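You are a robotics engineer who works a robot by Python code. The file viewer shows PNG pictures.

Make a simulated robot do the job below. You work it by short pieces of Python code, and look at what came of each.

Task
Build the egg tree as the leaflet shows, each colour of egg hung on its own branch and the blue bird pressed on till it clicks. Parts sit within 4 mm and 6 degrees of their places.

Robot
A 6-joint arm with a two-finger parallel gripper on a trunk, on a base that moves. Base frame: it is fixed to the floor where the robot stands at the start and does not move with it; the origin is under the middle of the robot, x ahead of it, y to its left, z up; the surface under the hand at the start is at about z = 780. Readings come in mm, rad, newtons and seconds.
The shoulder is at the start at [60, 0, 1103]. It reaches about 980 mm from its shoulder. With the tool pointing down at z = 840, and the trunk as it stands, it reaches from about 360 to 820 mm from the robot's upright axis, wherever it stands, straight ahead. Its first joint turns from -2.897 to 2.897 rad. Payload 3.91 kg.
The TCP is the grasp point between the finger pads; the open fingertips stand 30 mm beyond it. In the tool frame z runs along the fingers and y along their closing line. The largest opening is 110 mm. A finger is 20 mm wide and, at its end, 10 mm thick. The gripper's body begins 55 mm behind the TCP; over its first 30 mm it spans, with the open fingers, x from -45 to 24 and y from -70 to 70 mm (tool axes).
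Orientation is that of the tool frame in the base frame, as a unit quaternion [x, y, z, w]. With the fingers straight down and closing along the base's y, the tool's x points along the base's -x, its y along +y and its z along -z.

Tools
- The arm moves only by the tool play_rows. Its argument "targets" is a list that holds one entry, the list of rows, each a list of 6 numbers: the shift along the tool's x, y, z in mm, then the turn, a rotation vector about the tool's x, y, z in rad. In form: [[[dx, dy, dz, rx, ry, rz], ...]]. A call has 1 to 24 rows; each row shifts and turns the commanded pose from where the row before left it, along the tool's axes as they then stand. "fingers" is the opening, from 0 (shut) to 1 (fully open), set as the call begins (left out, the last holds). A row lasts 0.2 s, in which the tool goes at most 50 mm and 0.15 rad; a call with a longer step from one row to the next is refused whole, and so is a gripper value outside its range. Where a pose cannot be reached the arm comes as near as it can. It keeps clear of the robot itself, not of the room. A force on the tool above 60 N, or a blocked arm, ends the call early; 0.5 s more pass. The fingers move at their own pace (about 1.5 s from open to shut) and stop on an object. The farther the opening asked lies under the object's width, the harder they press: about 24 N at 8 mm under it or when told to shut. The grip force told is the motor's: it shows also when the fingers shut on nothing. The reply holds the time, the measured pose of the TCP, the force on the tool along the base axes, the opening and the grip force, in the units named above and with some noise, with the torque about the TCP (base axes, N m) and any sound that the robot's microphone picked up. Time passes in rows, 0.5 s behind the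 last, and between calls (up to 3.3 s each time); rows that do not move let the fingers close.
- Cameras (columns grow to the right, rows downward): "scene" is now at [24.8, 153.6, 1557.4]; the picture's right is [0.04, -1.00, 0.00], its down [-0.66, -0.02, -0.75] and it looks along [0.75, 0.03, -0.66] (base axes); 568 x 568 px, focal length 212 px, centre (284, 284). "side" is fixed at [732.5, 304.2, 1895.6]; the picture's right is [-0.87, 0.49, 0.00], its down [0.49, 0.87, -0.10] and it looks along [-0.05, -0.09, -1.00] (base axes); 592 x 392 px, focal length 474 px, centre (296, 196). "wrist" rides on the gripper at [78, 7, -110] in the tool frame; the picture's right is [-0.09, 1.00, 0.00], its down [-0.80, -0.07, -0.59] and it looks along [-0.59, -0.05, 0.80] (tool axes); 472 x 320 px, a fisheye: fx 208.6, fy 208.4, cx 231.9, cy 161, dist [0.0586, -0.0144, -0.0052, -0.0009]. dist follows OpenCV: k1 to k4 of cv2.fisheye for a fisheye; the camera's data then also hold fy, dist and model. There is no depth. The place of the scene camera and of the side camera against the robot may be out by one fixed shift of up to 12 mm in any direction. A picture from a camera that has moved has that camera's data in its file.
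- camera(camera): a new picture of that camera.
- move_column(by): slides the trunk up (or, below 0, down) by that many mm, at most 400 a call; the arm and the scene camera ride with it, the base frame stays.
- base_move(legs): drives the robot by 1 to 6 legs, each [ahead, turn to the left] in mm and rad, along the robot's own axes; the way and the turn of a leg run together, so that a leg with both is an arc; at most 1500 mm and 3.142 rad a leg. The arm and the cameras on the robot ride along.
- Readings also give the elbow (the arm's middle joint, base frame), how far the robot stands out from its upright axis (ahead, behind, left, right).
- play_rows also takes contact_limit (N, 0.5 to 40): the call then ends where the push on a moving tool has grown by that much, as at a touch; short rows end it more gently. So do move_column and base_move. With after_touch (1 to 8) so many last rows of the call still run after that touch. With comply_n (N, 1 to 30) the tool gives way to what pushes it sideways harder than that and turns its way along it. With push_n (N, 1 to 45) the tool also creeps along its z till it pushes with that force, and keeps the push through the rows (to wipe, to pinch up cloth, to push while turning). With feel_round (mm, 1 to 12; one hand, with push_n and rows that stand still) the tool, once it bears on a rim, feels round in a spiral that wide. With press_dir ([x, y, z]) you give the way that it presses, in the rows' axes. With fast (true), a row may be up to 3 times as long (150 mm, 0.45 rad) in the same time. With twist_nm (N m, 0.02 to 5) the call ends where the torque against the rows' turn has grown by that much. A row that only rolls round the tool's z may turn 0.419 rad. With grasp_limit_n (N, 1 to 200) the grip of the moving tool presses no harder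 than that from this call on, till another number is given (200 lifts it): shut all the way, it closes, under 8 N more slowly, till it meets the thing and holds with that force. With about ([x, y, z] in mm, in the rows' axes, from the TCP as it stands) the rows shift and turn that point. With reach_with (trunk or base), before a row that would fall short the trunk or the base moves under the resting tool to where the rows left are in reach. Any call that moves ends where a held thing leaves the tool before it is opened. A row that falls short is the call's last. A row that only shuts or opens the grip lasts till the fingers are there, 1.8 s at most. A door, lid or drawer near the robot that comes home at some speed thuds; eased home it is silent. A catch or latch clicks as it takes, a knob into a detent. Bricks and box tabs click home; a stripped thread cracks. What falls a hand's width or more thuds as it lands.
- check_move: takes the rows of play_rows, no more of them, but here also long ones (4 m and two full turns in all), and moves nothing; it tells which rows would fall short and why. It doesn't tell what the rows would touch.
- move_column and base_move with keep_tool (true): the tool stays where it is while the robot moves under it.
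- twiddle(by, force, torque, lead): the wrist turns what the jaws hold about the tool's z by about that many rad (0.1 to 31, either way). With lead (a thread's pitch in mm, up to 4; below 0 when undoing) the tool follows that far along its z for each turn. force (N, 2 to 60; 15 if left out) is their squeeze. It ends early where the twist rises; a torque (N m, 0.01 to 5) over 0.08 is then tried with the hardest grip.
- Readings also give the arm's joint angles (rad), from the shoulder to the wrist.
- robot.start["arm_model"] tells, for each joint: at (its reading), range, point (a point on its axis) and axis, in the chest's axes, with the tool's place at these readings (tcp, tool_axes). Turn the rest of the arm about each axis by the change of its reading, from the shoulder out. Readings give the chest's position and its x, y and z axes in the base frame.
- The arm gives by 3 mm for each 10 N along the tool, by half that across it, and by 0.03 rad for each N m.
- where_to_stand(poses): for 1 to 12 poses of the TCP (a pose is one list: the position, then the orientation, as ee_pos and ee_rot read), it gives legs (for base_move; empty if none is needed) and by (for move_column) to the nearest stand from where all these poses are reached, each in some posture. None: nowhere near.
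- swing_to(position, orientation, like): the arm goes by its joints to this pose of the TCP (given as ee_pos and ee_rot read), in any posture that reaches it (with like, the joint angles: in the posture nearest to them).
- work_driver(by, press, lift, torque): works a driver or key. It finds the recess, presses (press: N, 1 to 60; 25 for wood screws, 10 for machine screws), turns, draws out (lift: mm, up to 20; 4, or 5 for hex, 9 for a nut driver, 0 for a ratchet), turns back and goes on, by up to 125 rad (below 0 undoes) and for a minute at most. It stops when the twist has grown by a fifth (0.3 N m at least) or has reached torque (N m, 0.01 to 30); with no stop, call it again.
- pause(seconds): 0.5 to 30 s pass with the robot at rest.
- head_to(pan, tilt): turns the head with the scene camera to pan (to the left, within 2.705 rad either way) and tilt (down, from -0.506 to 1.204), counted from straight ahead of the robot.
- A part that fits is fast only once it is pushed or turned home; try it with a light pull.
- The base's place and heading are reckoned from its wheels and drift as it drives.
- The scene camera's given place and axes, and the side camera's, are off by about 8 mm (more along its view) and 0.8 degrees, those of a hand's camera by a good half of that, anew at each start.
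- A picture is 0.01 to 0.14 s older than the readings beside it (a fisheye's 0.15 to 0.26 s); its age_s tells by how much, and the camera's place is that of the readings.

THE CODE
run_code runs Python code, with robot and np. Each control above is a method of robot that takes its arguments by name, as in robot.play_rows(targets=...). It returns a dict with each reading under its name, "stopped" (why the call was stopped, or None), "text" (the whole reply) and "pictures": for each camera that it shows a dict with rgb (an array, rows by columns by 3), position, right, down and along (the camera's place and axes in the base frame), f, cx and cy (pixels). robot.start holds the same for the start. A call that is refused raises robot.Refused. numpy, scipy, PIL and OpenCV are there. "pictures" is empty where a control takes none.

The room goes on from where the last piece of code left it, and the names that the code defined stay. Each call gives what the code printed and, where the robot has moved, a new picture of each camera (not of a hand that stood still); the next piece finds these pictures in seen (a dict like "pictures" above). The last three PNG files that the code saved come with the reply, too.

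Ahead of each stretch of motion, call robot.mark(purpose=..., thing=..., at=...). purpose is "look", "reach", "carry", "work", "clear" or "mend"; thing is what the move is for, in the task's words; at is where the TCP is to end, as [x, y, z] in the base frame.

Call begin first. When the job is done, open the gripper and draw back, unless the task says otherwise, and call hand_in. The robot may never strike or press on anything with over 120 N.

Request:
begin()

```text
The code runs in /workdir/runs/start0.
t: 0.0
ee_pos: [461.1, -178.4, 1100.3]
ee_rot: [0.0, 1.0, 0.0, 0.001]
wrist_force: [0.3, 0.3, -0.1]
ft_torque: [0.01, 0.02, 0.01]
finger_gap: 110.0
finger_force: 0.0
joint angles: [0.419, 0.195, 0.0, 1.99, 0.0, 0.956, -0.419]
elbow: [163.4, -43.7, 1487.3]
trunk travel left (down, up): [-528.0, 82.0]
robot x, y, heading: [-0.3, 1.1, -0.0]
stands out: [517.0, 260.0, 263.0, 263.0]
chest position: [-0.3, -1.1, 1102.3]
chest axes: [[1.0, 0.0, -0.0001], [0.0, 1.0, 0.0], [0.0001, 0.0, 1.0]]
head pan, tilt: [0.037, 0.717]
at 0 s; pictures: scene, wrist, side
```

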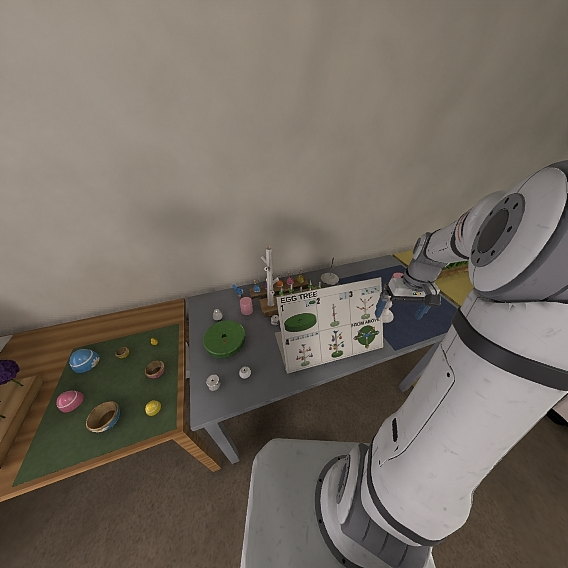

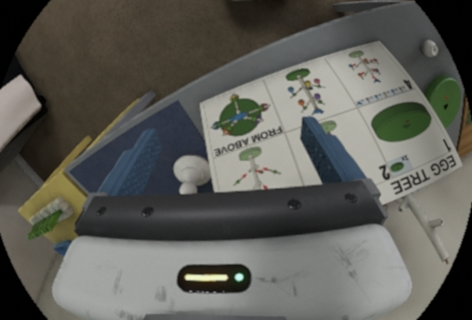

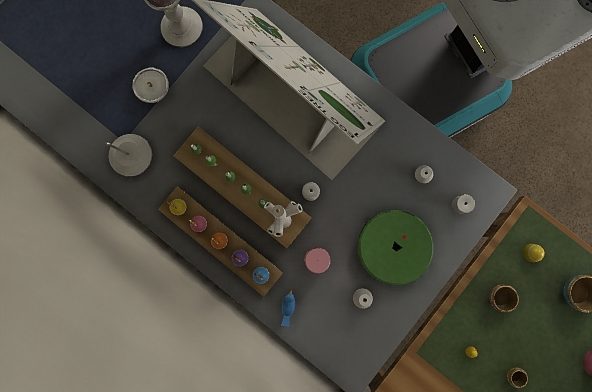

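```python
from PIL import Image
import cv2
print(robot.start.keys())
print(robot.start['arm_model'])
P=robot.start['pictures']
for k,v in P.items():
    print(k,{a:b for a,b in v.items() if a!='rgb'})
def crop(p,x0,y0,x1,y1,s,name):
    im=Image.fromarray(p['rgb'] if isinstance(p,dict) else p).crop((x0,y0,x1,y1)).resize((int((x1-x0)*s),int((y1-y0)*s)),Image.LANCZOS); im.save(name)
crop(P['scene'],265,265,395,385,8,'a.png')
crop(P['wrist'],180,20,472,230,4,'b.png')
crop(P['side'],150,110,480,340,4,'c.png')
```

```text
dict_keys(['stopped', 'text', 't', 'ee_pos', 'ee_rot', 'wrist_force', 'ft_torque', 'finger_gap', 'finger_force', 'joint angles', 'elbow', 'trunk travel left (down, up)', 'robot x, y, heading', 'stands out', 'chest position', 'chest axes', 'head pan, tilt', 'pictures', 'arm_model'])
{'at': [0.41958, 0.196, 0.0, 1.98898, 0.0, 0.95661, -0.41958], 'range': [[-2.86234, 2.86234], [-1.46608, 2.05949], [0.0, 0.0], [0.03491, 2.56563], [-2.86234, 2.86234], [-2.00713, 2.00713], [-3.00197, 3.00197]], 'point': [[59.9, 0.0, -159.8], [59.9, 0.0, 0.2], [81.2, -9.5, 117.9], [164.9, -46.9, 385.1], [273.1, -95.2, 347.8], [460.9, -178.9, 202.8], [460.9, -178.9, 132.8]], 'axis': [[0.0001, 0.0, -1.0], [0.4074, 0.9133, 0.0], [0.0, 0.0, 0.0], [0.4074, 0.9133, 0.0], [0.7464, -0.3329, -0.5763], [0.4074, 0.9133, 0.0], [0.0, 0.0, -1.0]], 'slides': [False, False, False, False, False, False, False], 'tcp': [460.9, -178.9, -2.2], 'tool_axes': [[-1.0, -0.0001, 0.0], [-0.0001, 1.0, 0.0], [0.0, 0.0, -1.0]]}
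scene {'position': array([  24.8,  153.6, 1557.4]), 'right': array([ 0.0358, -0.9994,  0.    ]), 'down': array([-0.6569, -0.0235, -0.7536]), 'along': array([ 0.7531,  0.027 , -0.6573]), 'f': 211.7, 'cx': 284.0, 'cy': 284.0, 'age_s': 0.044}
wrist {'position': array([ 382.3, -172.2, 1209.8]), 'right': array([ 0.0876,  0.9961, -0.0016]), 'down': array([ 0.8004, -0.0695,  0.5955]), 'along': array([ 0.5931, -0.0534, -0.8034]), 'f': 208.6, 'cx': 231.9, 'cy': 161.0, 'fy': 208.4, 'dist': array([ 0.0586, -0.0144, -0.0052, -0.0009]), 'model': 'fisheye', 'age_s': 0.181}
side {'position': array([ 732.5,  304.2, 1895.6]), 'right': array([-0.8731,  0.4876,  0.    ]), 'down': array([ 0.4852,  0.8689, -0.0981]), 'along': array([-0.0478, -0.0856, -0.9952]), 'f': 474.1, 'cx': 296.0, 'cy': 196.0, 'age_s': 0.104}
at 0 s; pictures: a.png, b.png, c.png
```

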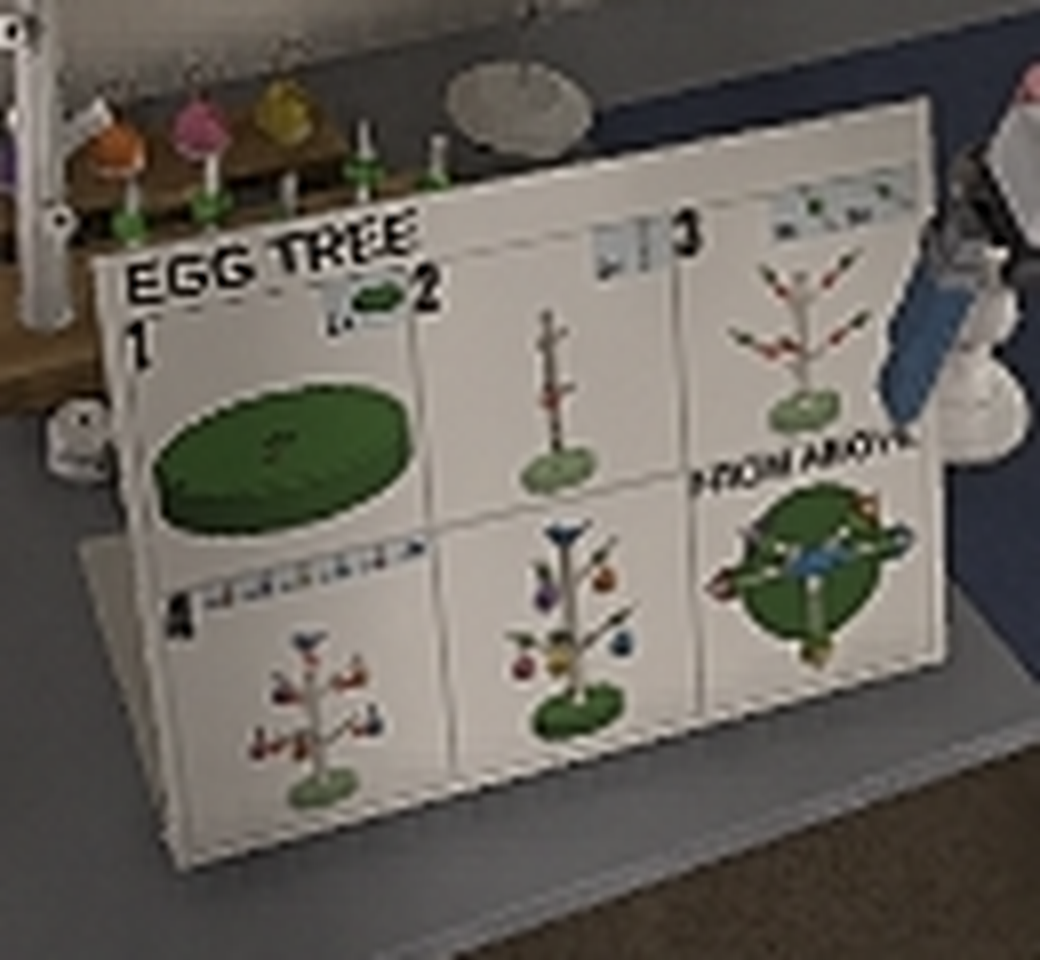

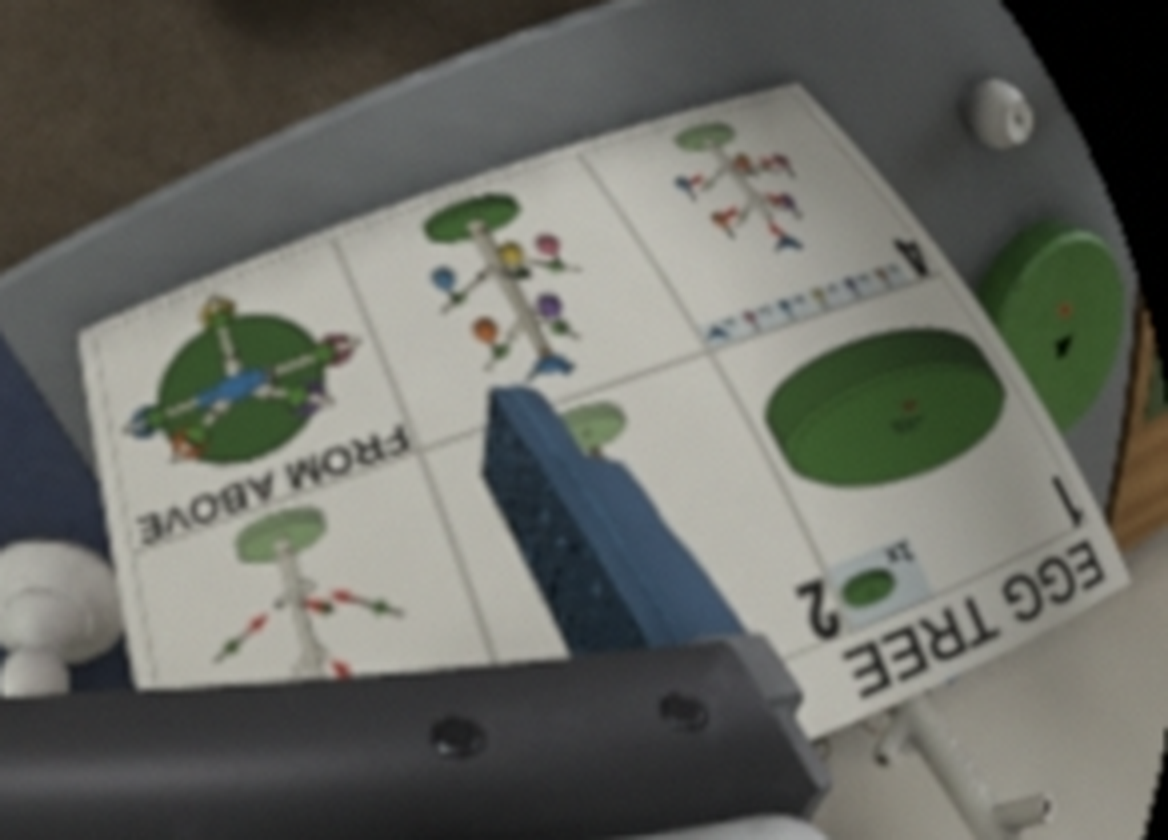

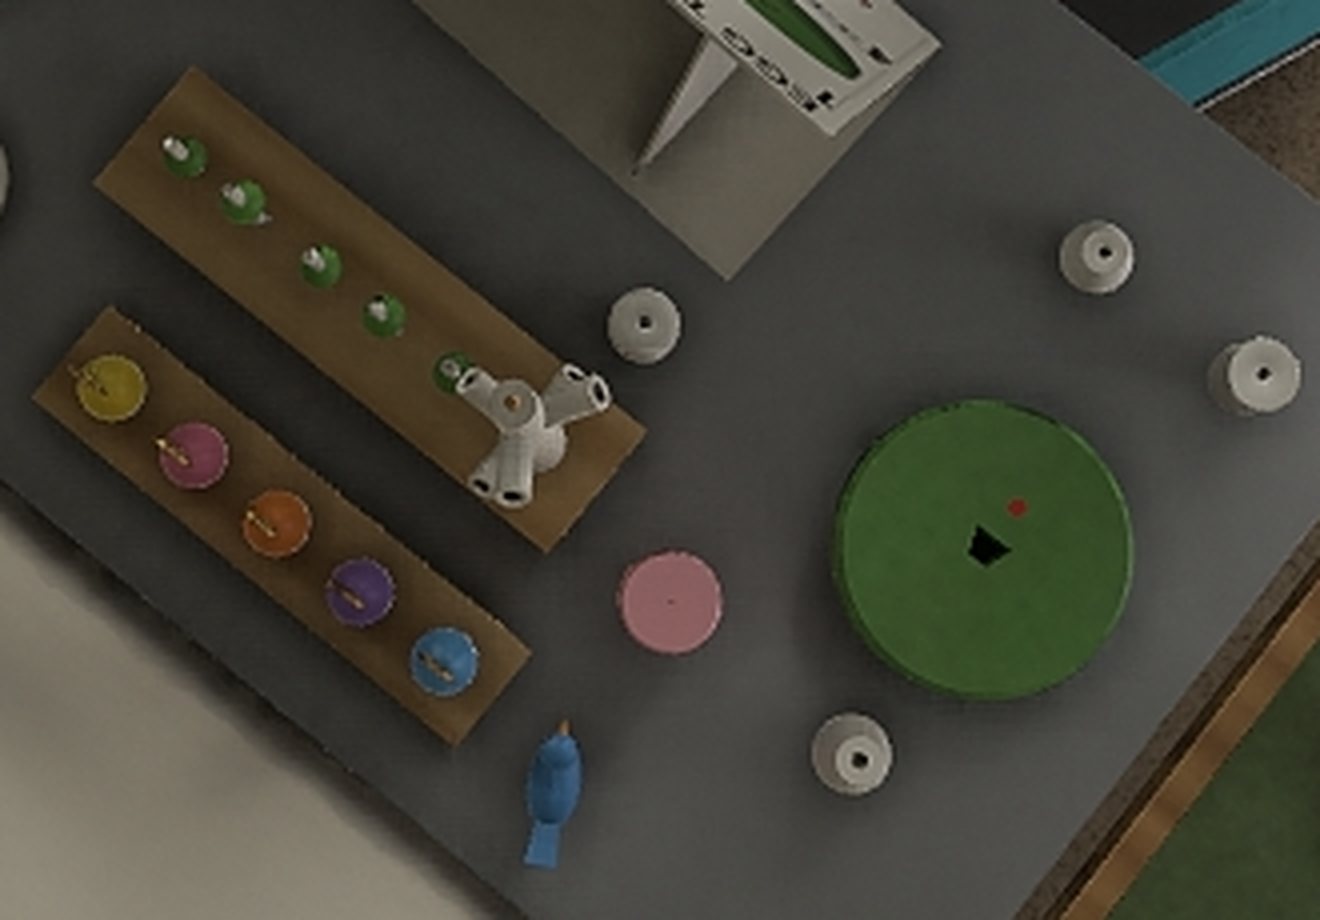

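```python
from scipy.spatial.transform import Rotation as Rot
def avg(cam,n=8):
    ims=[]
    for i in range(n):
        r=robot.camera(camera=cam); p=r['pictures'][cam]; ims.append(p['rgb'].astype(float))
    q=dict(p); q['rgb']=np.clip(np.mean(ims,0),0,255).astype(np.uint8); q['all']=ims; q['r']=r
    return q
S0=avg('scene'); D0=avg('side'); W0=avg('wrist')
print(S0['r']['text'])
print(np.std(S0['all'],0).mean(), np.std(D0['all'],0).mean(), np.std(W0['all'],0).mean())
crop(S0,195,235,345,400,7,'a.png')
crop(S0,280,315,390,380,12,'b.png')
crop(D0,155,130,320,300,8,'c.png')
```

```text
taken
0.6976355286812939 0.6906308345815011 3.6486794209717375
at 0 s; pictures: a.png, b.png, c.png
```

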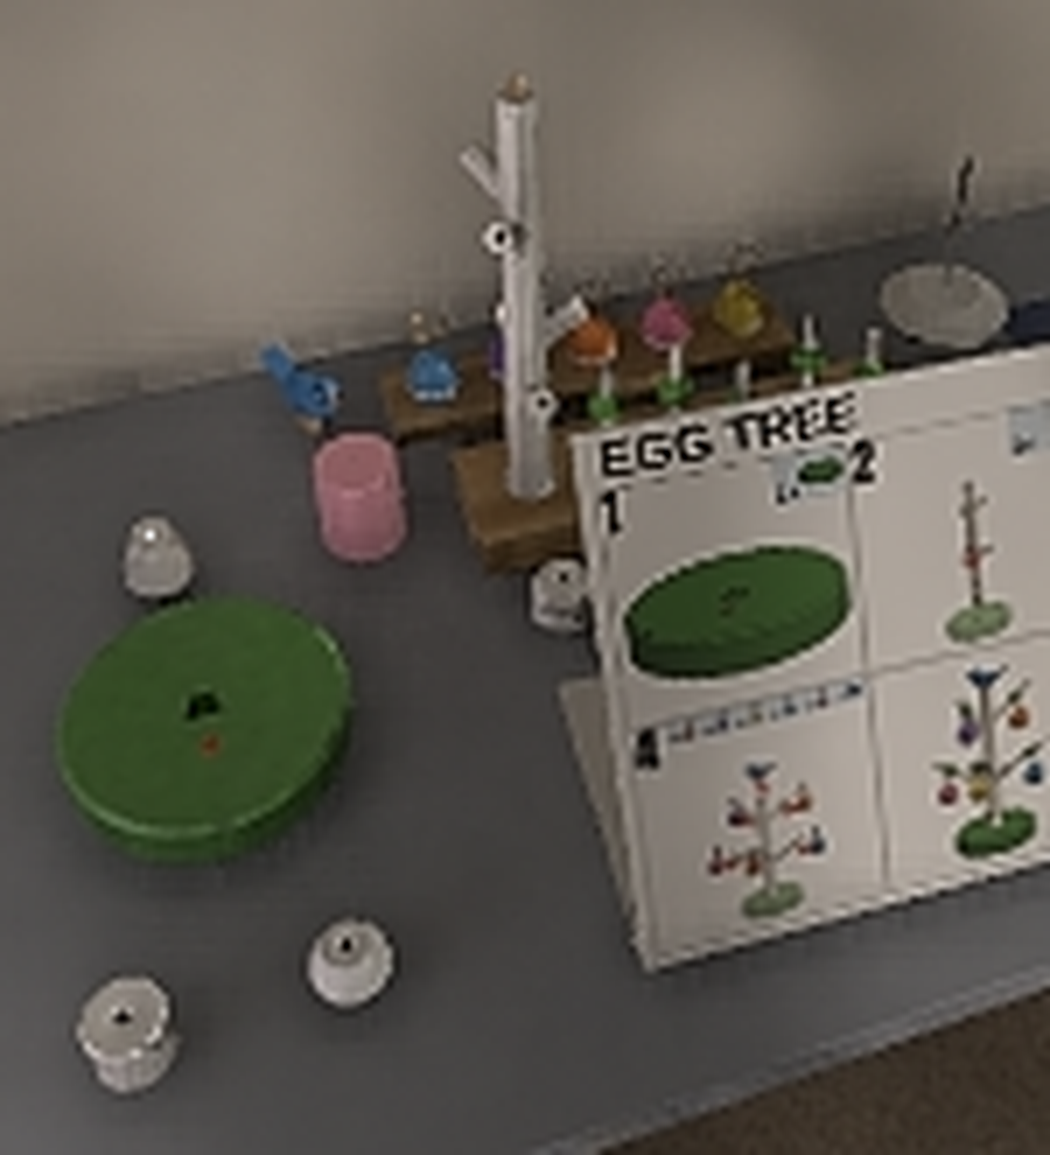

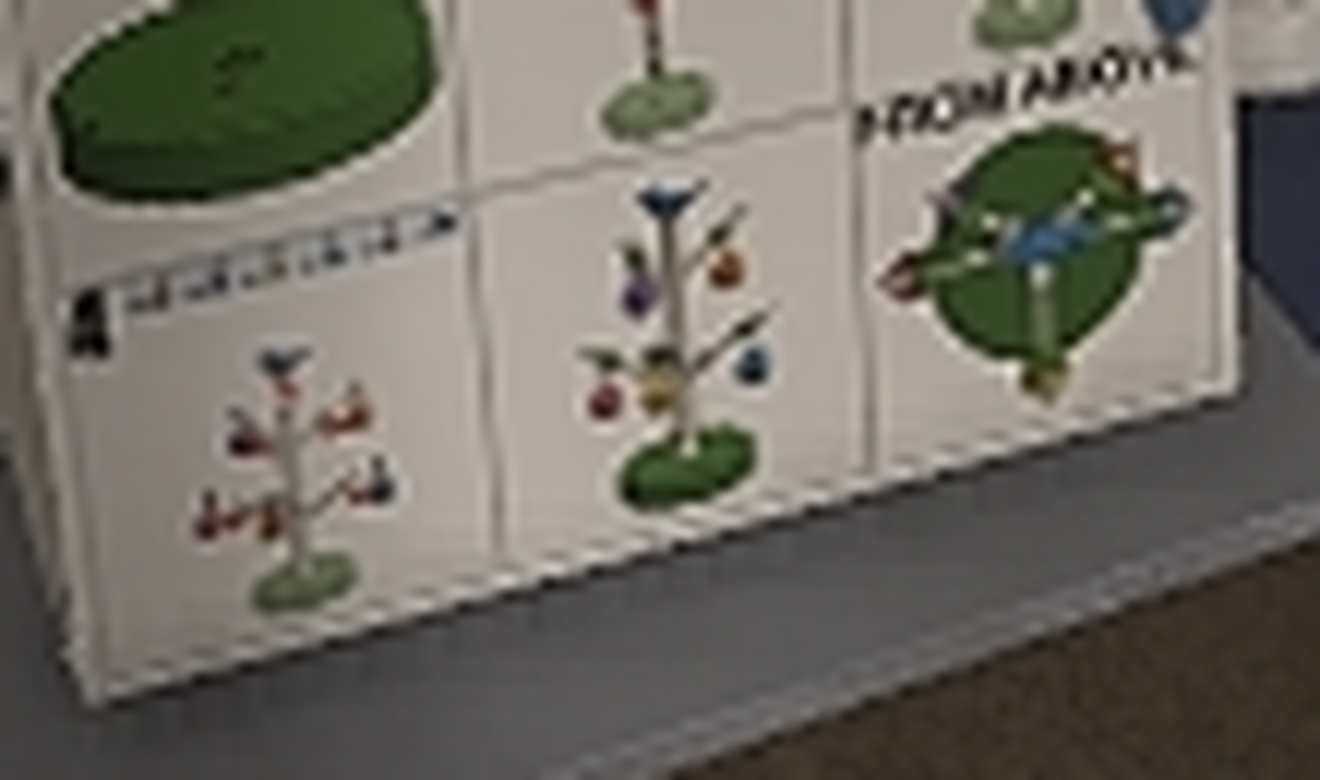

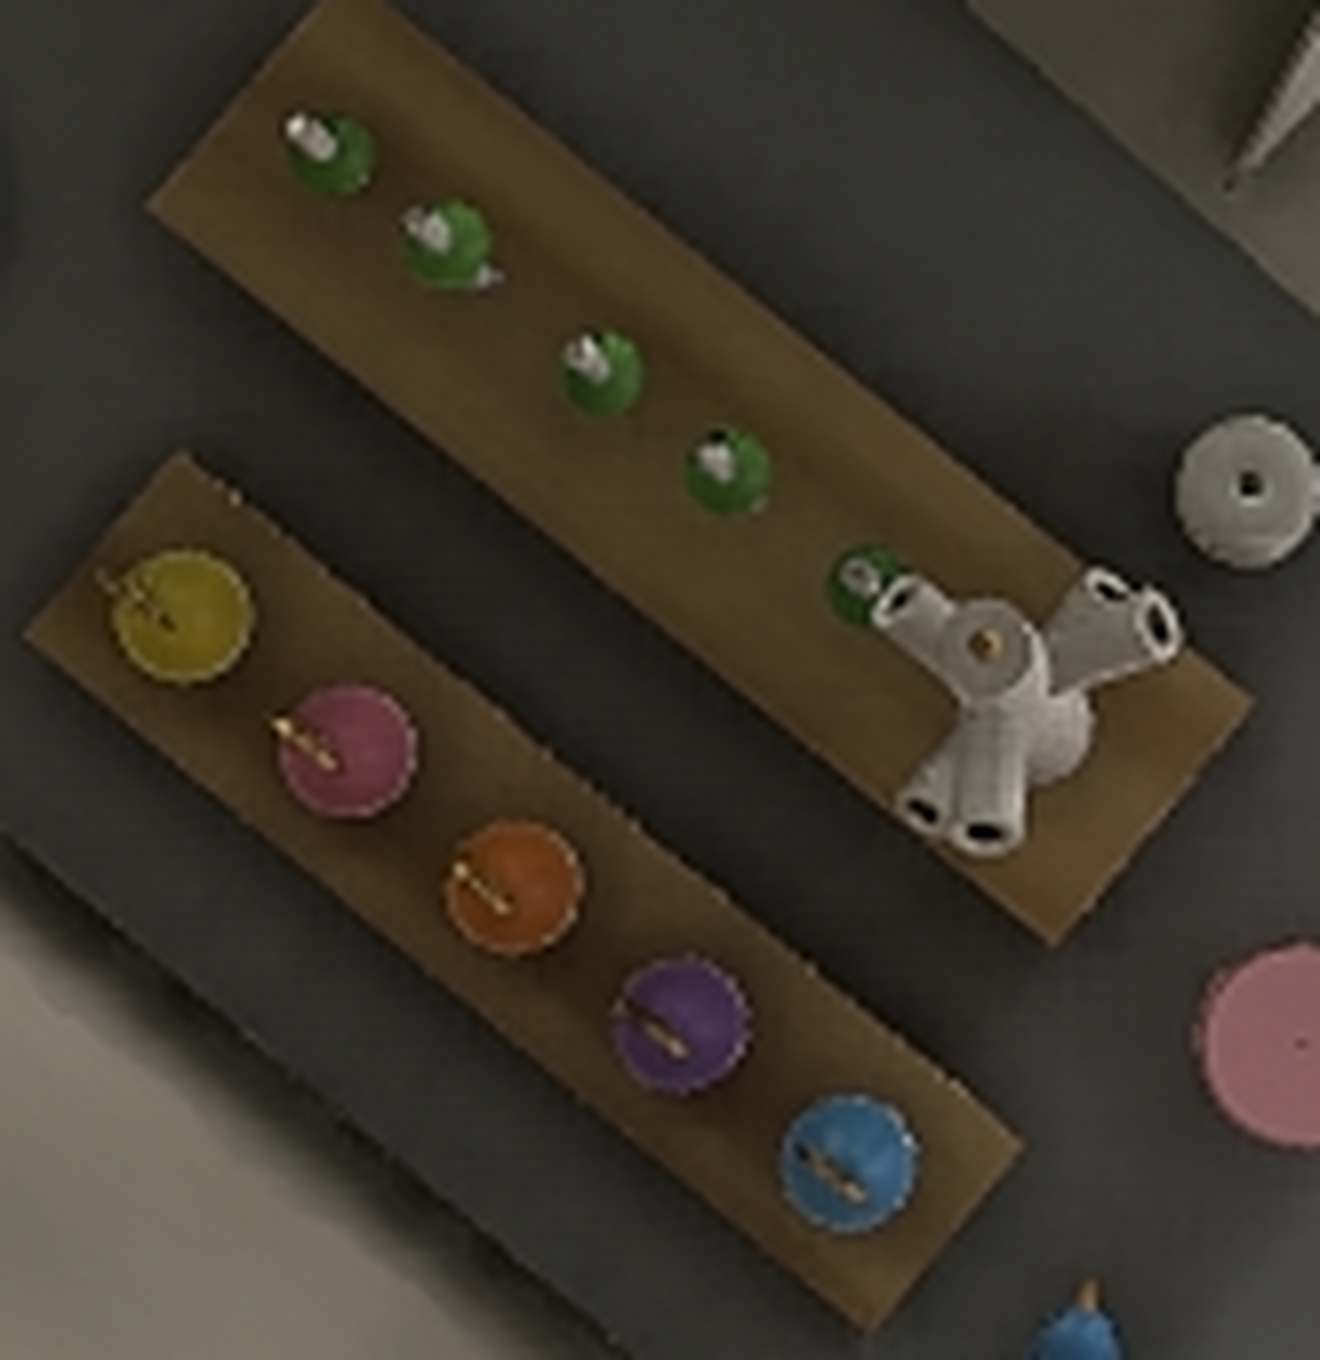

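```python
def ray(p,u,v):
    if p.get('model')=='fisheye':
        K=np.array([[p['f'],0,p['cx']],[0,p['fy'],p['cy']],[0,0,1]])
        xd=(u-p['cx'])/p['f']; yd=(v-p['cy'])/p['fy']; td=np.hypot(xd,yd); k=p['dist']
        t=td
        for _ in range(30):
            t=t-(t*(1+k[0]*t**2+k[1]*t**4+k[2]*t**6+k[3]*t**8)-td)/(1+3*k[0]*t**2+5*k[1]*t**4+7*k[2]*t**6+9*k[3]*t**8)
        d=np.array([np.sin(t)*xd/max(td,1e-9),np.sin(t)*yd/max(td,1e-9),np.cos(t)])
    else:
        d=np.array([(u-p['cx'])/p['f'],(v-p['cy'])/p['f'],1])
    w=d[0]*p['right']+d[1]*p['down']+d[2]*p['along']
    return np.array(p['position'],float),w/np.linalg.norm(w)
def proj(p,X):
    X=np.asarray(X,float); d=X-p['position']
    x=d@p['right']; y=d@p['down']; z=d@p['along']
    if p.get('model')=='fisheye':
        r=np.hypot(x,y); t=np.arctan2(r,z); k=p['dist']
        td=t*(1+k[0]*t**2+k[1]*t**4+k[2]*t**6+k[3]*t**8)
        r=np.maximum(r,1e-9)
        return np.stack([p['cx']+p['f']*td*x/r,p['cy']+p['fy']*td*y/r],-1)
    return np.stack([p['cx']+p['f']*x/z,p['cy']+p['f']*y/z],-1)
def atz(p,u,v,z):
    o,d=ray(p,u,v); return o+d*(z-o[2])/d[2]
def tri(*obs):
    A=np.zeros((3,3)); b=np.zeros(3); rs=[ray(*o) for o in obs]
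    for o,d in rs:
        M=np.eye(3)-np.outer(d,d); A+=M; b+=M@o
    X=np.linalg.solve(A,b)
    return X,[round(float(np.linalg.norm(np.cross(X-o,d))),1) for o,d in rs]
np.set_printoptions(precision=2,suppress=True,linewidth=150)
sc=lambda x,y:(S0,195+x/7-.5,235+y/7-.5)
sd=lambda x,y:(D0,150+x/4-.5,110+y/4-.5)
sd8=lambda x,y:(D0,155+x/8-.5,130+y/8-.5)
wr=lambda x,y:(W0,180+x/4-.5,20+y/4-.5)
print('hole',tri(sc(202,706),sd(987,547)),tri(sc(202,706),sd(987,547),wr(1064,346)))
print('dot',tri(sc(209,744),sd(1017,508)),tri(sc(209,744),sd(1017,508),wr(1065,310)))
print('trunk top',tri(sc(517,80),sd8(986,643)))
print('bell1',tri(sc(347,944),sd(1105,252)),tri(sc(347,944),sd(1105,252),wr(1018,120)))
print('bell2',tri(sc(123,1017),sd(1263,373)))
print('bell3',tri(sc(149,535),sd(859,760)))
print('bell4',tri(sc(563,577),sd(644,321)))
print('candle',tri(sc(357,462),sd(671,602)))
print('blue egg',tri(sc(432,378),sd8(848,1162)))
print('yellow egg',tri(sc(741,310),sd8(183,616)))
print('bird',tri(sc(310,392),sd(554,780)))
print('leaf TL',tri(sc(572,436),sd(832,136),wr(1130,578)))
print('leaf BL',tri(sc(648,972),sd(941,44),wr(797,84)))
crop(W0['rgb'][::-1,::-1].copy(),0,100,290,290,5,'a.png')
crop(D0,355,200,440,290,12,'b.png')
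```

```text
hole (array([538.23, 422.84, 818.46]), [1.3, 1.3]) (array([539.44, 423.35, 809.49]), [5.0, 2.5, 4.0])
dot (array([512.32, 412.17, 818.53]), [1.3, 1.3]) (array([513.13, 412.64, 808.78]), [5.5, 2.5, 4.4])
trunk top (array([ 732.88,  241.53, 1131.64]), [2.3, 2.3])
bell1 (array([394.55, 310.54, 819.79]), [1.2, 1.2]) (array([393.98, 310.03, 810.87]), [5.3, 1.9, 4.3])
bell2 (array([352.06, 414.31, 821.86]), [1.5, 1.5])
bell3 (array([661.41, 487.7 , 828.82]), [0.6, 0.6])
bell4 (array([644.67, 215.96, 818.31]), [0.8, 0.8])
candle (array([710.53, 358.69, 851.13]), [1.0, 1.0])
blue egg (array([837.64, 328.05, 812.22]), [0.1, 0.1])
yellow egg (array([930.65,  96.99, 807.47]), [1.7, 1.7])
bird (array([815.33, 415.28, 815.69]), [0.4, 0.4])
leaf TL (array([ 547.08,  200.02, 1040.44]), [1.2, 1.7, 1.1])
leaf BL (array([403.93, 152.9 , 774.6 ]), [4.0, 1.6, 3.1])
at 0 s; pictures: a.png, b.png
```

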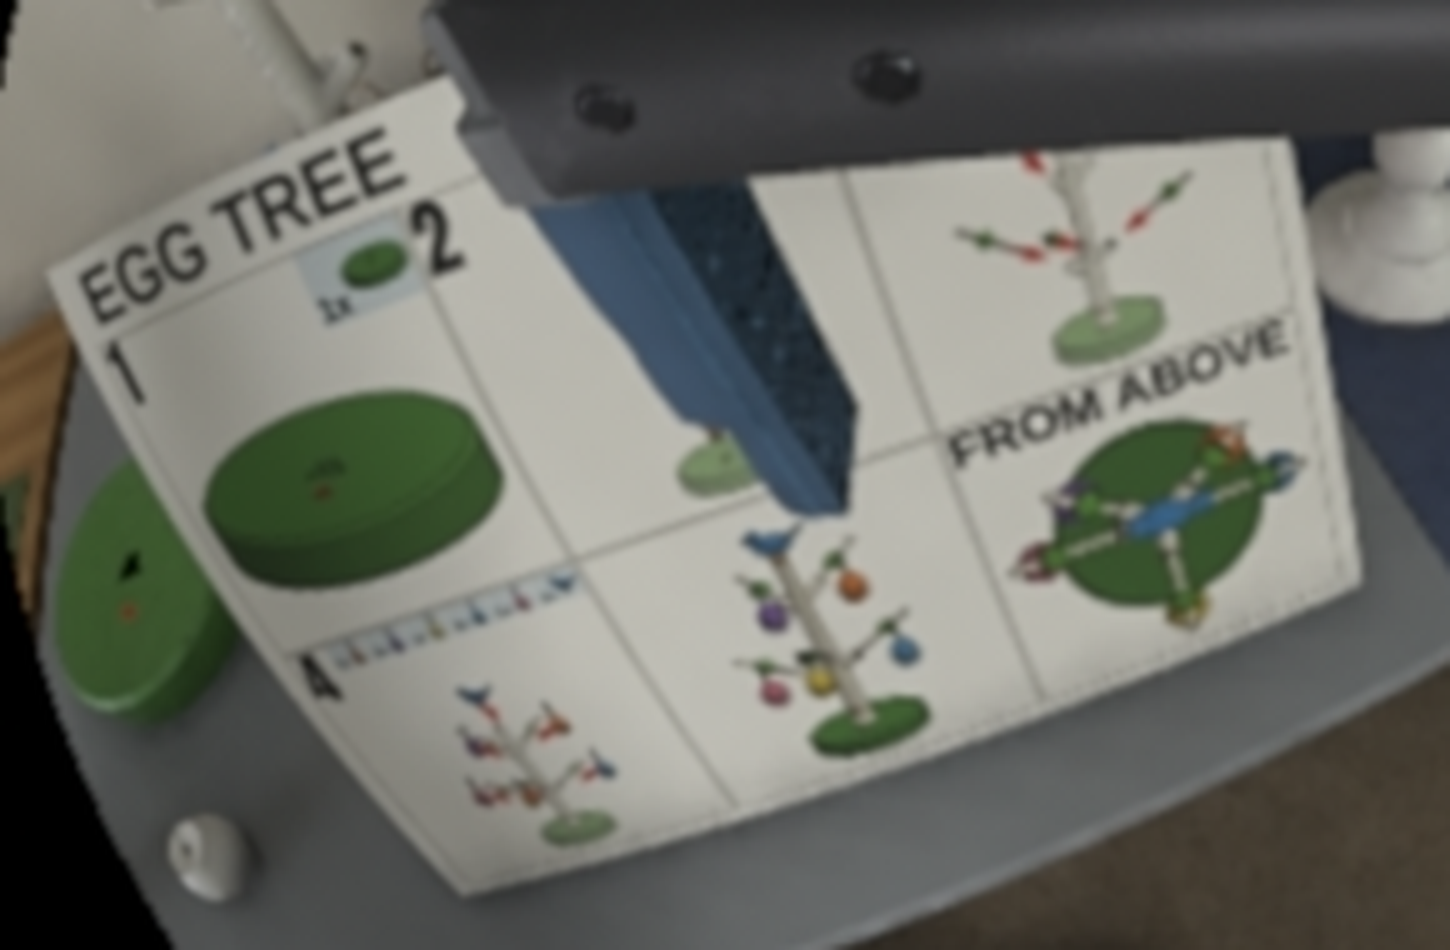

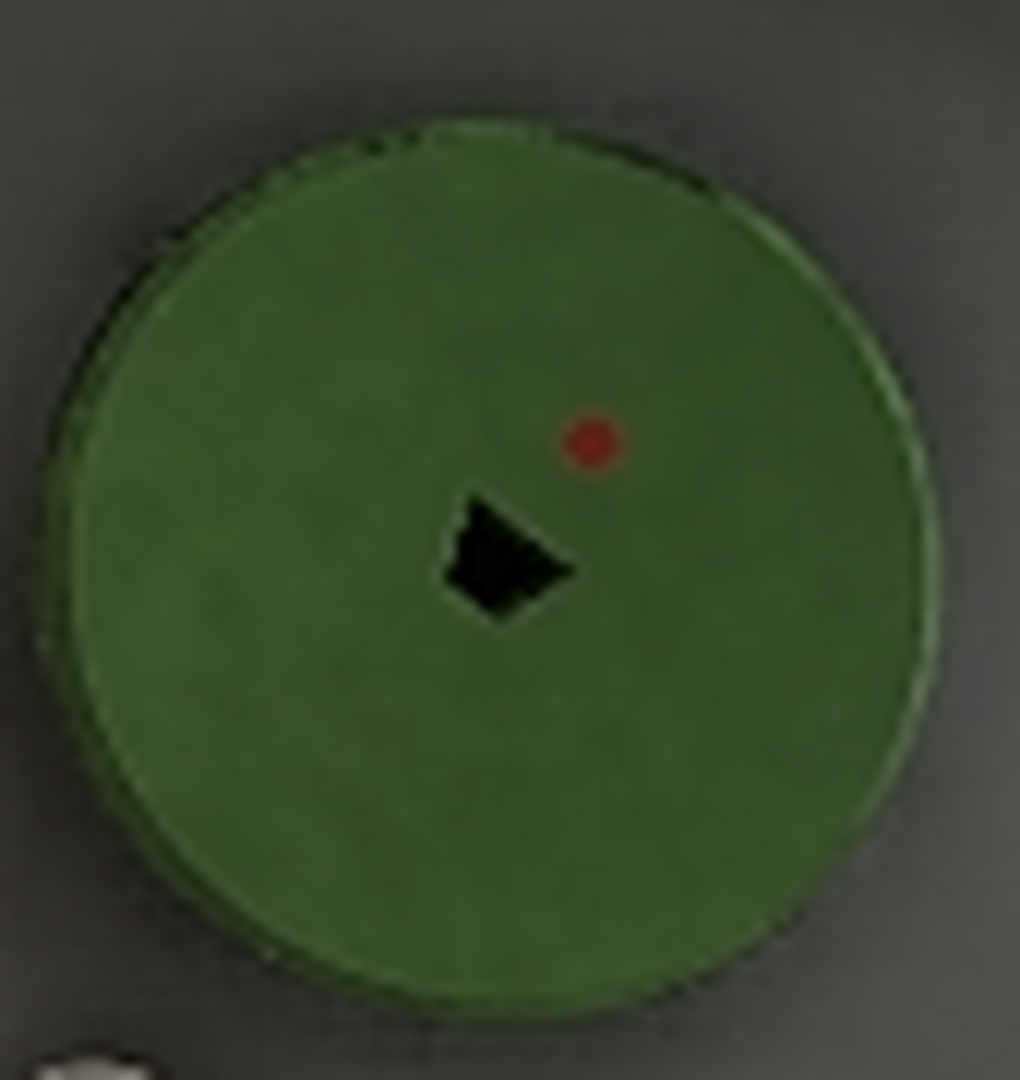

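```python
H=np.array([539,423,0.]); th=np.radians(22.2)
A=np.array([np.cos(th),np.sin(th),0]); L=np.array([-np.sin(th),np.cos(th),0]); Z=np.array([0,0,1.])
def T(X): X=np.asarray(X)-H; return np.array([X@A,X@L,X[2]])
def B(a,l,z): return H+a*A+l*L+z*Z
for n,uv in dict(tcorner=(518,189),tedge=(272,0),back1=(0,108),back2=(342,391),left=(372,385)).items():
    print(n,atz(D0,*uv,780),T(atz(D0,*uv,780)))
for n,uv in dict(tcorner=(190,424),back=(185,297),edge2=(445,333)).items():
    print(n,atz(S0,*uv,780),T(atz(S0,*uv,780)))
s8=lambda x,y:(S0,265+x/8-.5,265+y/8-.5)
print('leaf BR',T(tri(s8(944,660),wr(78,332))[0]))
print('leaf TR',T(atz(*s8(928,97),1040)))
for n,uv in dict(r1=(1052,947),r2=(1255,702),r3=(145,205)).items(): print(n,T(atz(*sd8(*uv),815)))
for n,uv in dict(r1=(871,1336),r2=(1026,1146),r3=(22,633),r4=(181,450)).items(): print(n,T(atz(*sd8(*uv),800)))
print(T([0,0,0]))
crop(D0,340,0,592,150,5,'a.png'); crop(S0,170,380,480,568,4,'b.png'); crop(S0,255,240,345,320,14,'c.png')
```

```text
tcorner [211.83 450.02 780.  ] [-292.7   148.63  780.  ]
tedge [ 493.88 -244.46  780.  ] [-293.97 -600.93  780.  ]
back1 [1197.53 -325.33  780.  ] [ 326.97 -941.67  780.  ]
back2 [804.74 647.96 780.  ] [331.04 107.88 780.  ]
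left [738.61 669.79 780.  ] [278.06 153.08 780.  ]
tcorner [228.48 459.82 780.  ] [-273.59  151.42  780.  ]
back [793.85 698.24 780.  ] [339.95 158.54 780.  ]
edge2 [ 612.04 -536.66  780.  ] [-294.97 -916.11  780.  ]
leaf BR [-245.18 -640.88  738.55]
leaf TR [-108.93 -625.31 1040.  ]
r1 [ 157.52 -193.53  815.  ]
r2 [  67.26 -191.77  815.  ]
r3 [ 154.84 -531.44  815.  ]
r1 [ 275.72 -165.08  800.  ]
r2 [ 206.56 -164.11  800.  ]
r3 [ 273.46 -483.21  800.  ]
r4 [ 203.87 -481.57  800.  ]
[-658.87 -187.99    0.  ]
at 0 s; pictures: a.png, b.png, c.png
```

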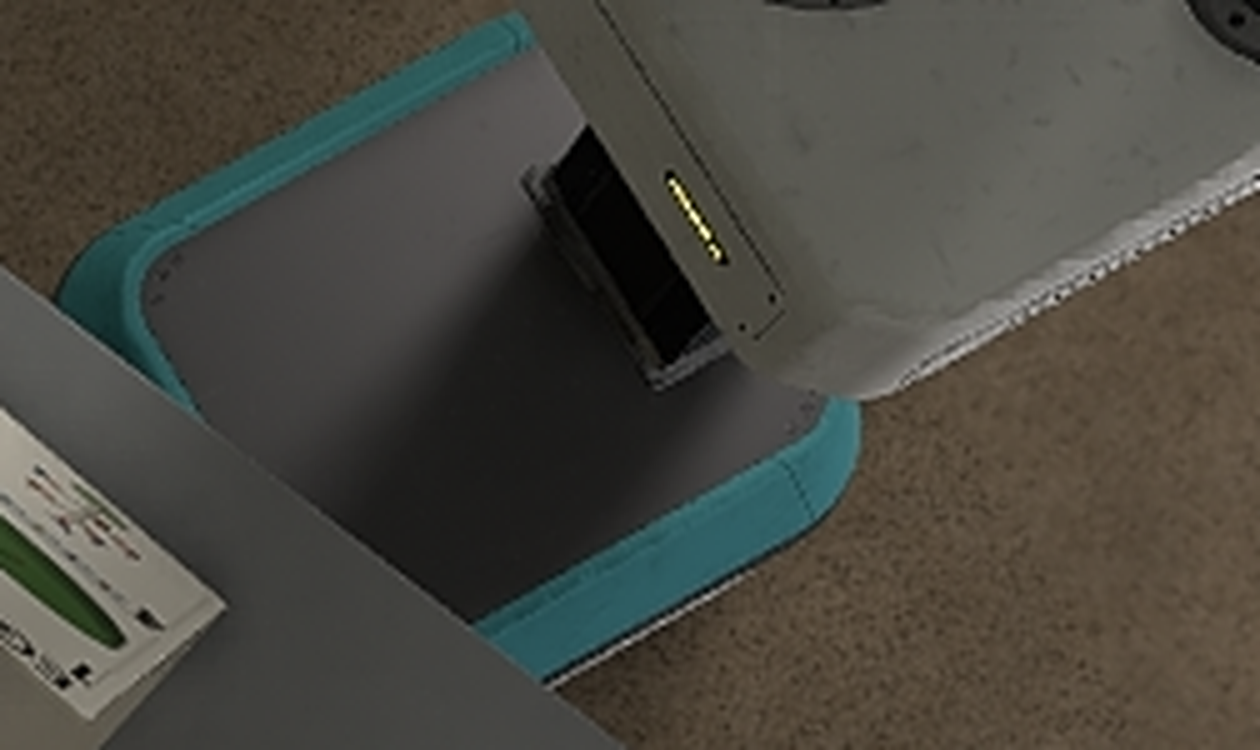

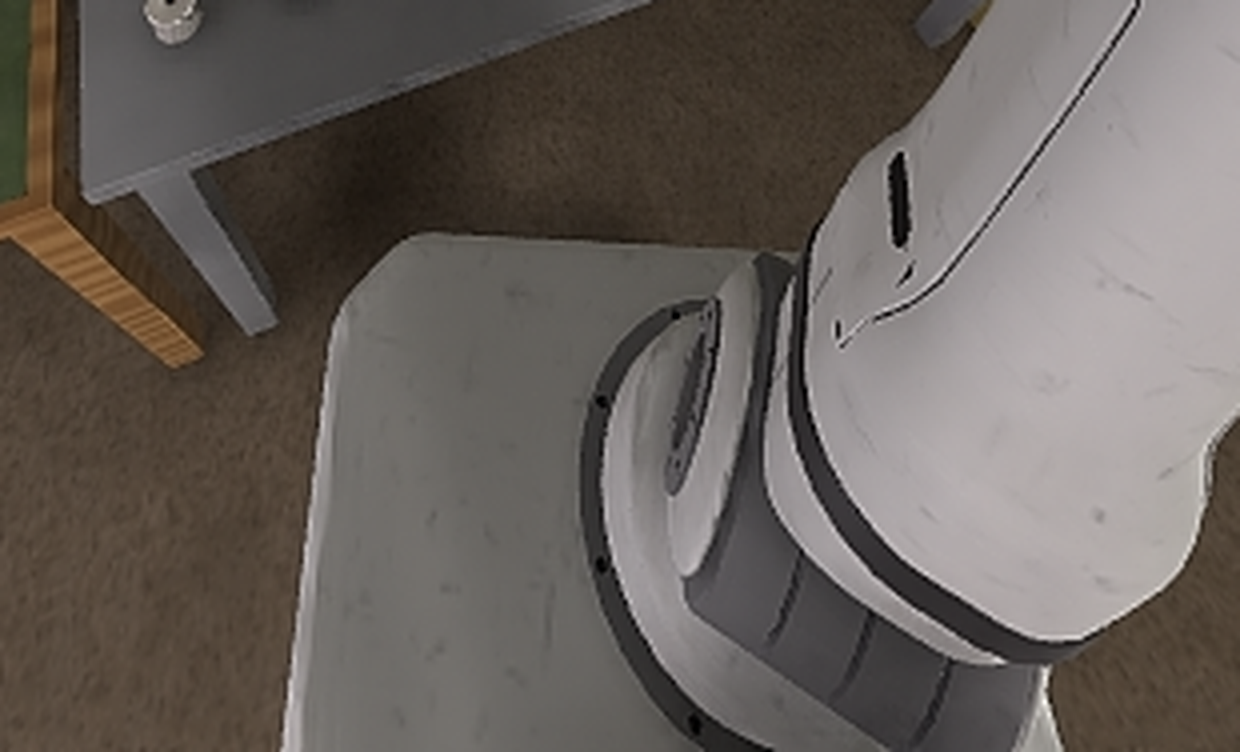

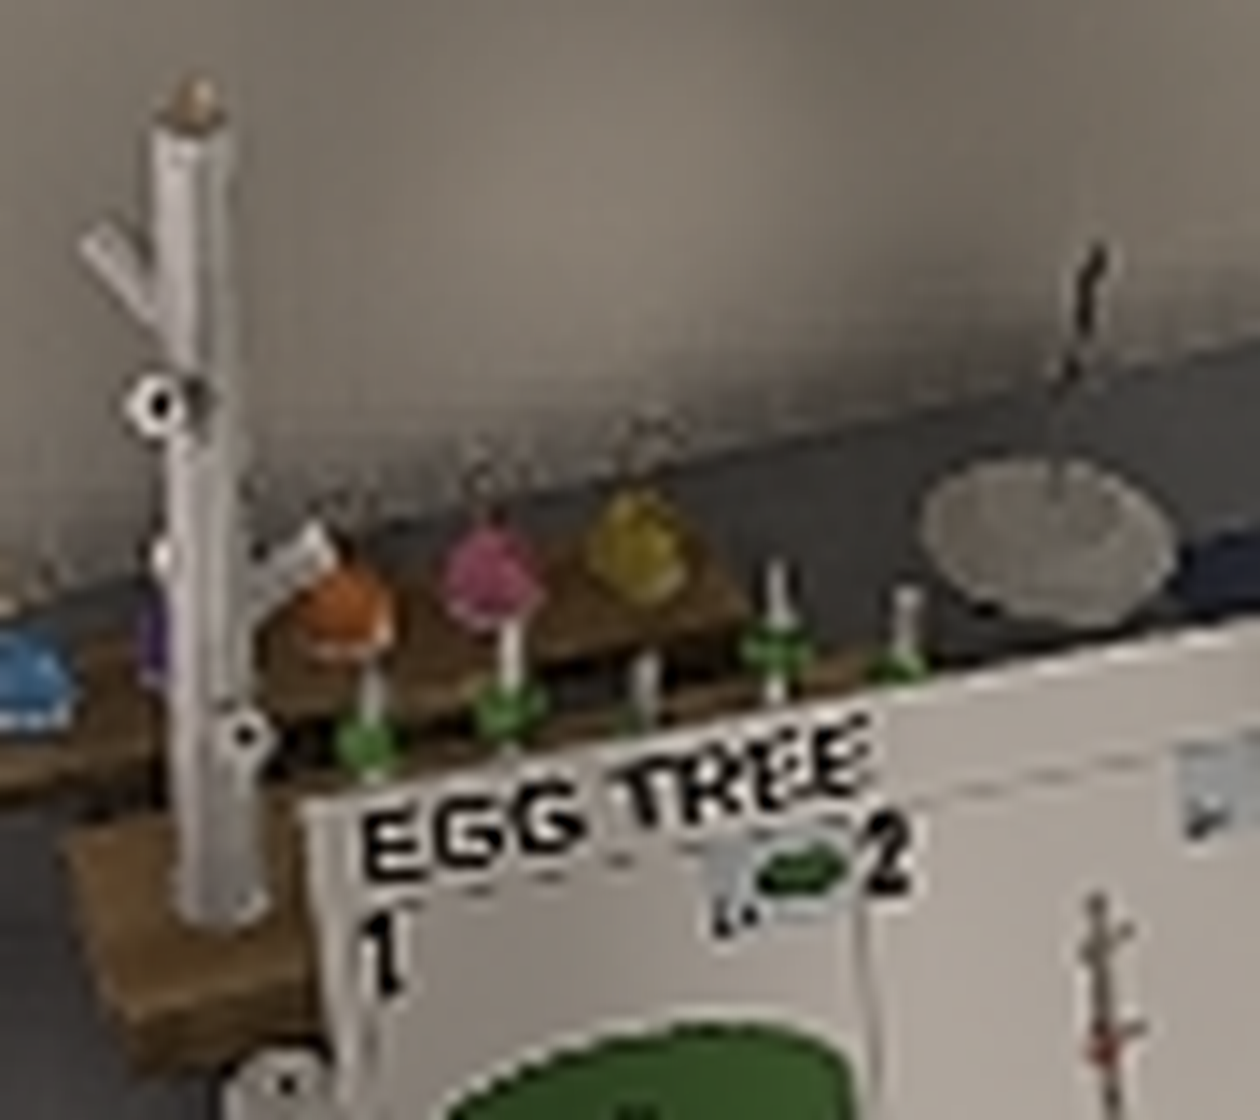

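```python
s14=lambda x,y:(S0,255+x/14-.5,240+y/14-.5)
for n,a,b in [('top',(200,85),(986,643)),('s_or',(97,238),(983,833)),('s_pu',(160,404),(1159,627)),('s_bl',(165,552),(922,811)),('s_ye',(322,540),(898,600)),('s_pi',(246,737),(1108,588)),
   ('b1tip',(374,672),(856,575)),('b1',(370,742),(868,587)),('b2tip',(512,622),(712,455)),('b2',(510,708),(728,471)),('b3tip',(648,655),(582,351)),('b4tip',(779,563),(418,218)),('b4',(777,650),(447,245)),('b5tip',(908,590),(298,125)),('b5',(900,675),(331,154))]:
    X,e=tri(s14(*a),sd8(*b)); print(n,T(X),e)
print('chest',atz(S0,277,438,943),atz(S0,253,460,943),atz(S0,241,560,943))
print('base',atz(D0,352,60,100),atz(D0,365,58,250),atz(D0,505,88,250))
AM=robot.start['arm_model']
JI=[0,1,3,4,5,6]
q0=np.array(AM['at'])[JI]; QR=np.array(AM['range'])[JI]; JP=np.array(AM['point'])[JI]; JA=np.array(AM['axis'])[JI]; JA/=np.linalg.norm(JA,axis=1)[:,None]
def fk(q):
    R=np.eye(3); t=np.zeros(3); pts=[]; axs=[]
    for i in range(6):
        pts.append(R@JP[i]+t); axs.append(R@JA[i])
        Ri=Rot.from_rotvec(JA[i]*(q[i]-q0[i])).as_matrix()
        t=R@(JP[i]-Ri@JP[i])+t; R=R@Ri
    return R@np.array(AM['tcp'])+t, R@np.array(AM['tool_axes']).T, np.array(pts), np.array(axs)
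p,R,pts,axs=fk(np.zeros(6)); print(p,R,pts,axs,sep='\n')
```

```text
top [ 110.78 -242.07 1133.01] [3.2, 3.2]
s_or [ 142.02 -219.12 1068.97] [0.9, 0.9]
s_pu [  81.75 -218.73 1050.42] [1.7, 1.7]
s_bl [ 149.09 -237.44  938.47] [1.8, 1.8]
s_ye [ 111.39 -276.25  961.16] [1.1, 1.1]
s_pi [  74.44 -238.8   920.73] [0.0, 0.0]
b1tip [ 111.87 -294.27  899.17] [0.1, 0.1]
b1 [ 111.75 -292.83  867.9 ] [0.2, 0.2]
b2tip [ 111.06 -342.87  907.21] [0.2, 0.2]
b2 [ 110.82 -342.96  868.31] [0.2, 0.2]
b3tip [ 110.3 -393.4  877.5] [0.5, 0.5]
b4tip [ 111.01 -442.81  904.48] [1.1, 1.1]
b4 [ 110.45 -443.79  864.28] [0.4, 0.4]
b5tip [ 110.53 -493.55  877.29] [0.6, 0.6]
b5 [ 109.91 -494.02  836.92] [1.4, 1.4]
chest [164.48 175.49 943.  ] [121.34 227.21 943.  ] [-16.64 228.3  943.  ]
base [ 193.83 -210.6   100.  ] [ 194.38 -151.28  250.  ] [-186.37  188.19  250.  ]
[ 59.94   0.02 975.05]
[[ 1.  0. -0.]
 [-0.  1.  0.]
 [ 0. -0.  1.]]
[[  59.9     0.   -159.8 ]
 [  59.9     0.01    0.2 ]
 [  97.73   -0.03  400.13]
 [  59.93   -0.06  518.46]
 [  59.94    0.02  770.05]
 [  59.94    0.02  840.05]]
[[ 0.  0. -1.]
 [ 0.  1. -0.]
 [ 0.  1. -0.]
 [-0.  0.  1.]
 [ 0.  1. -0.]
 [-0.  0.  1.]]
at 0 s; pictures: none, as the robot has not moved
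```

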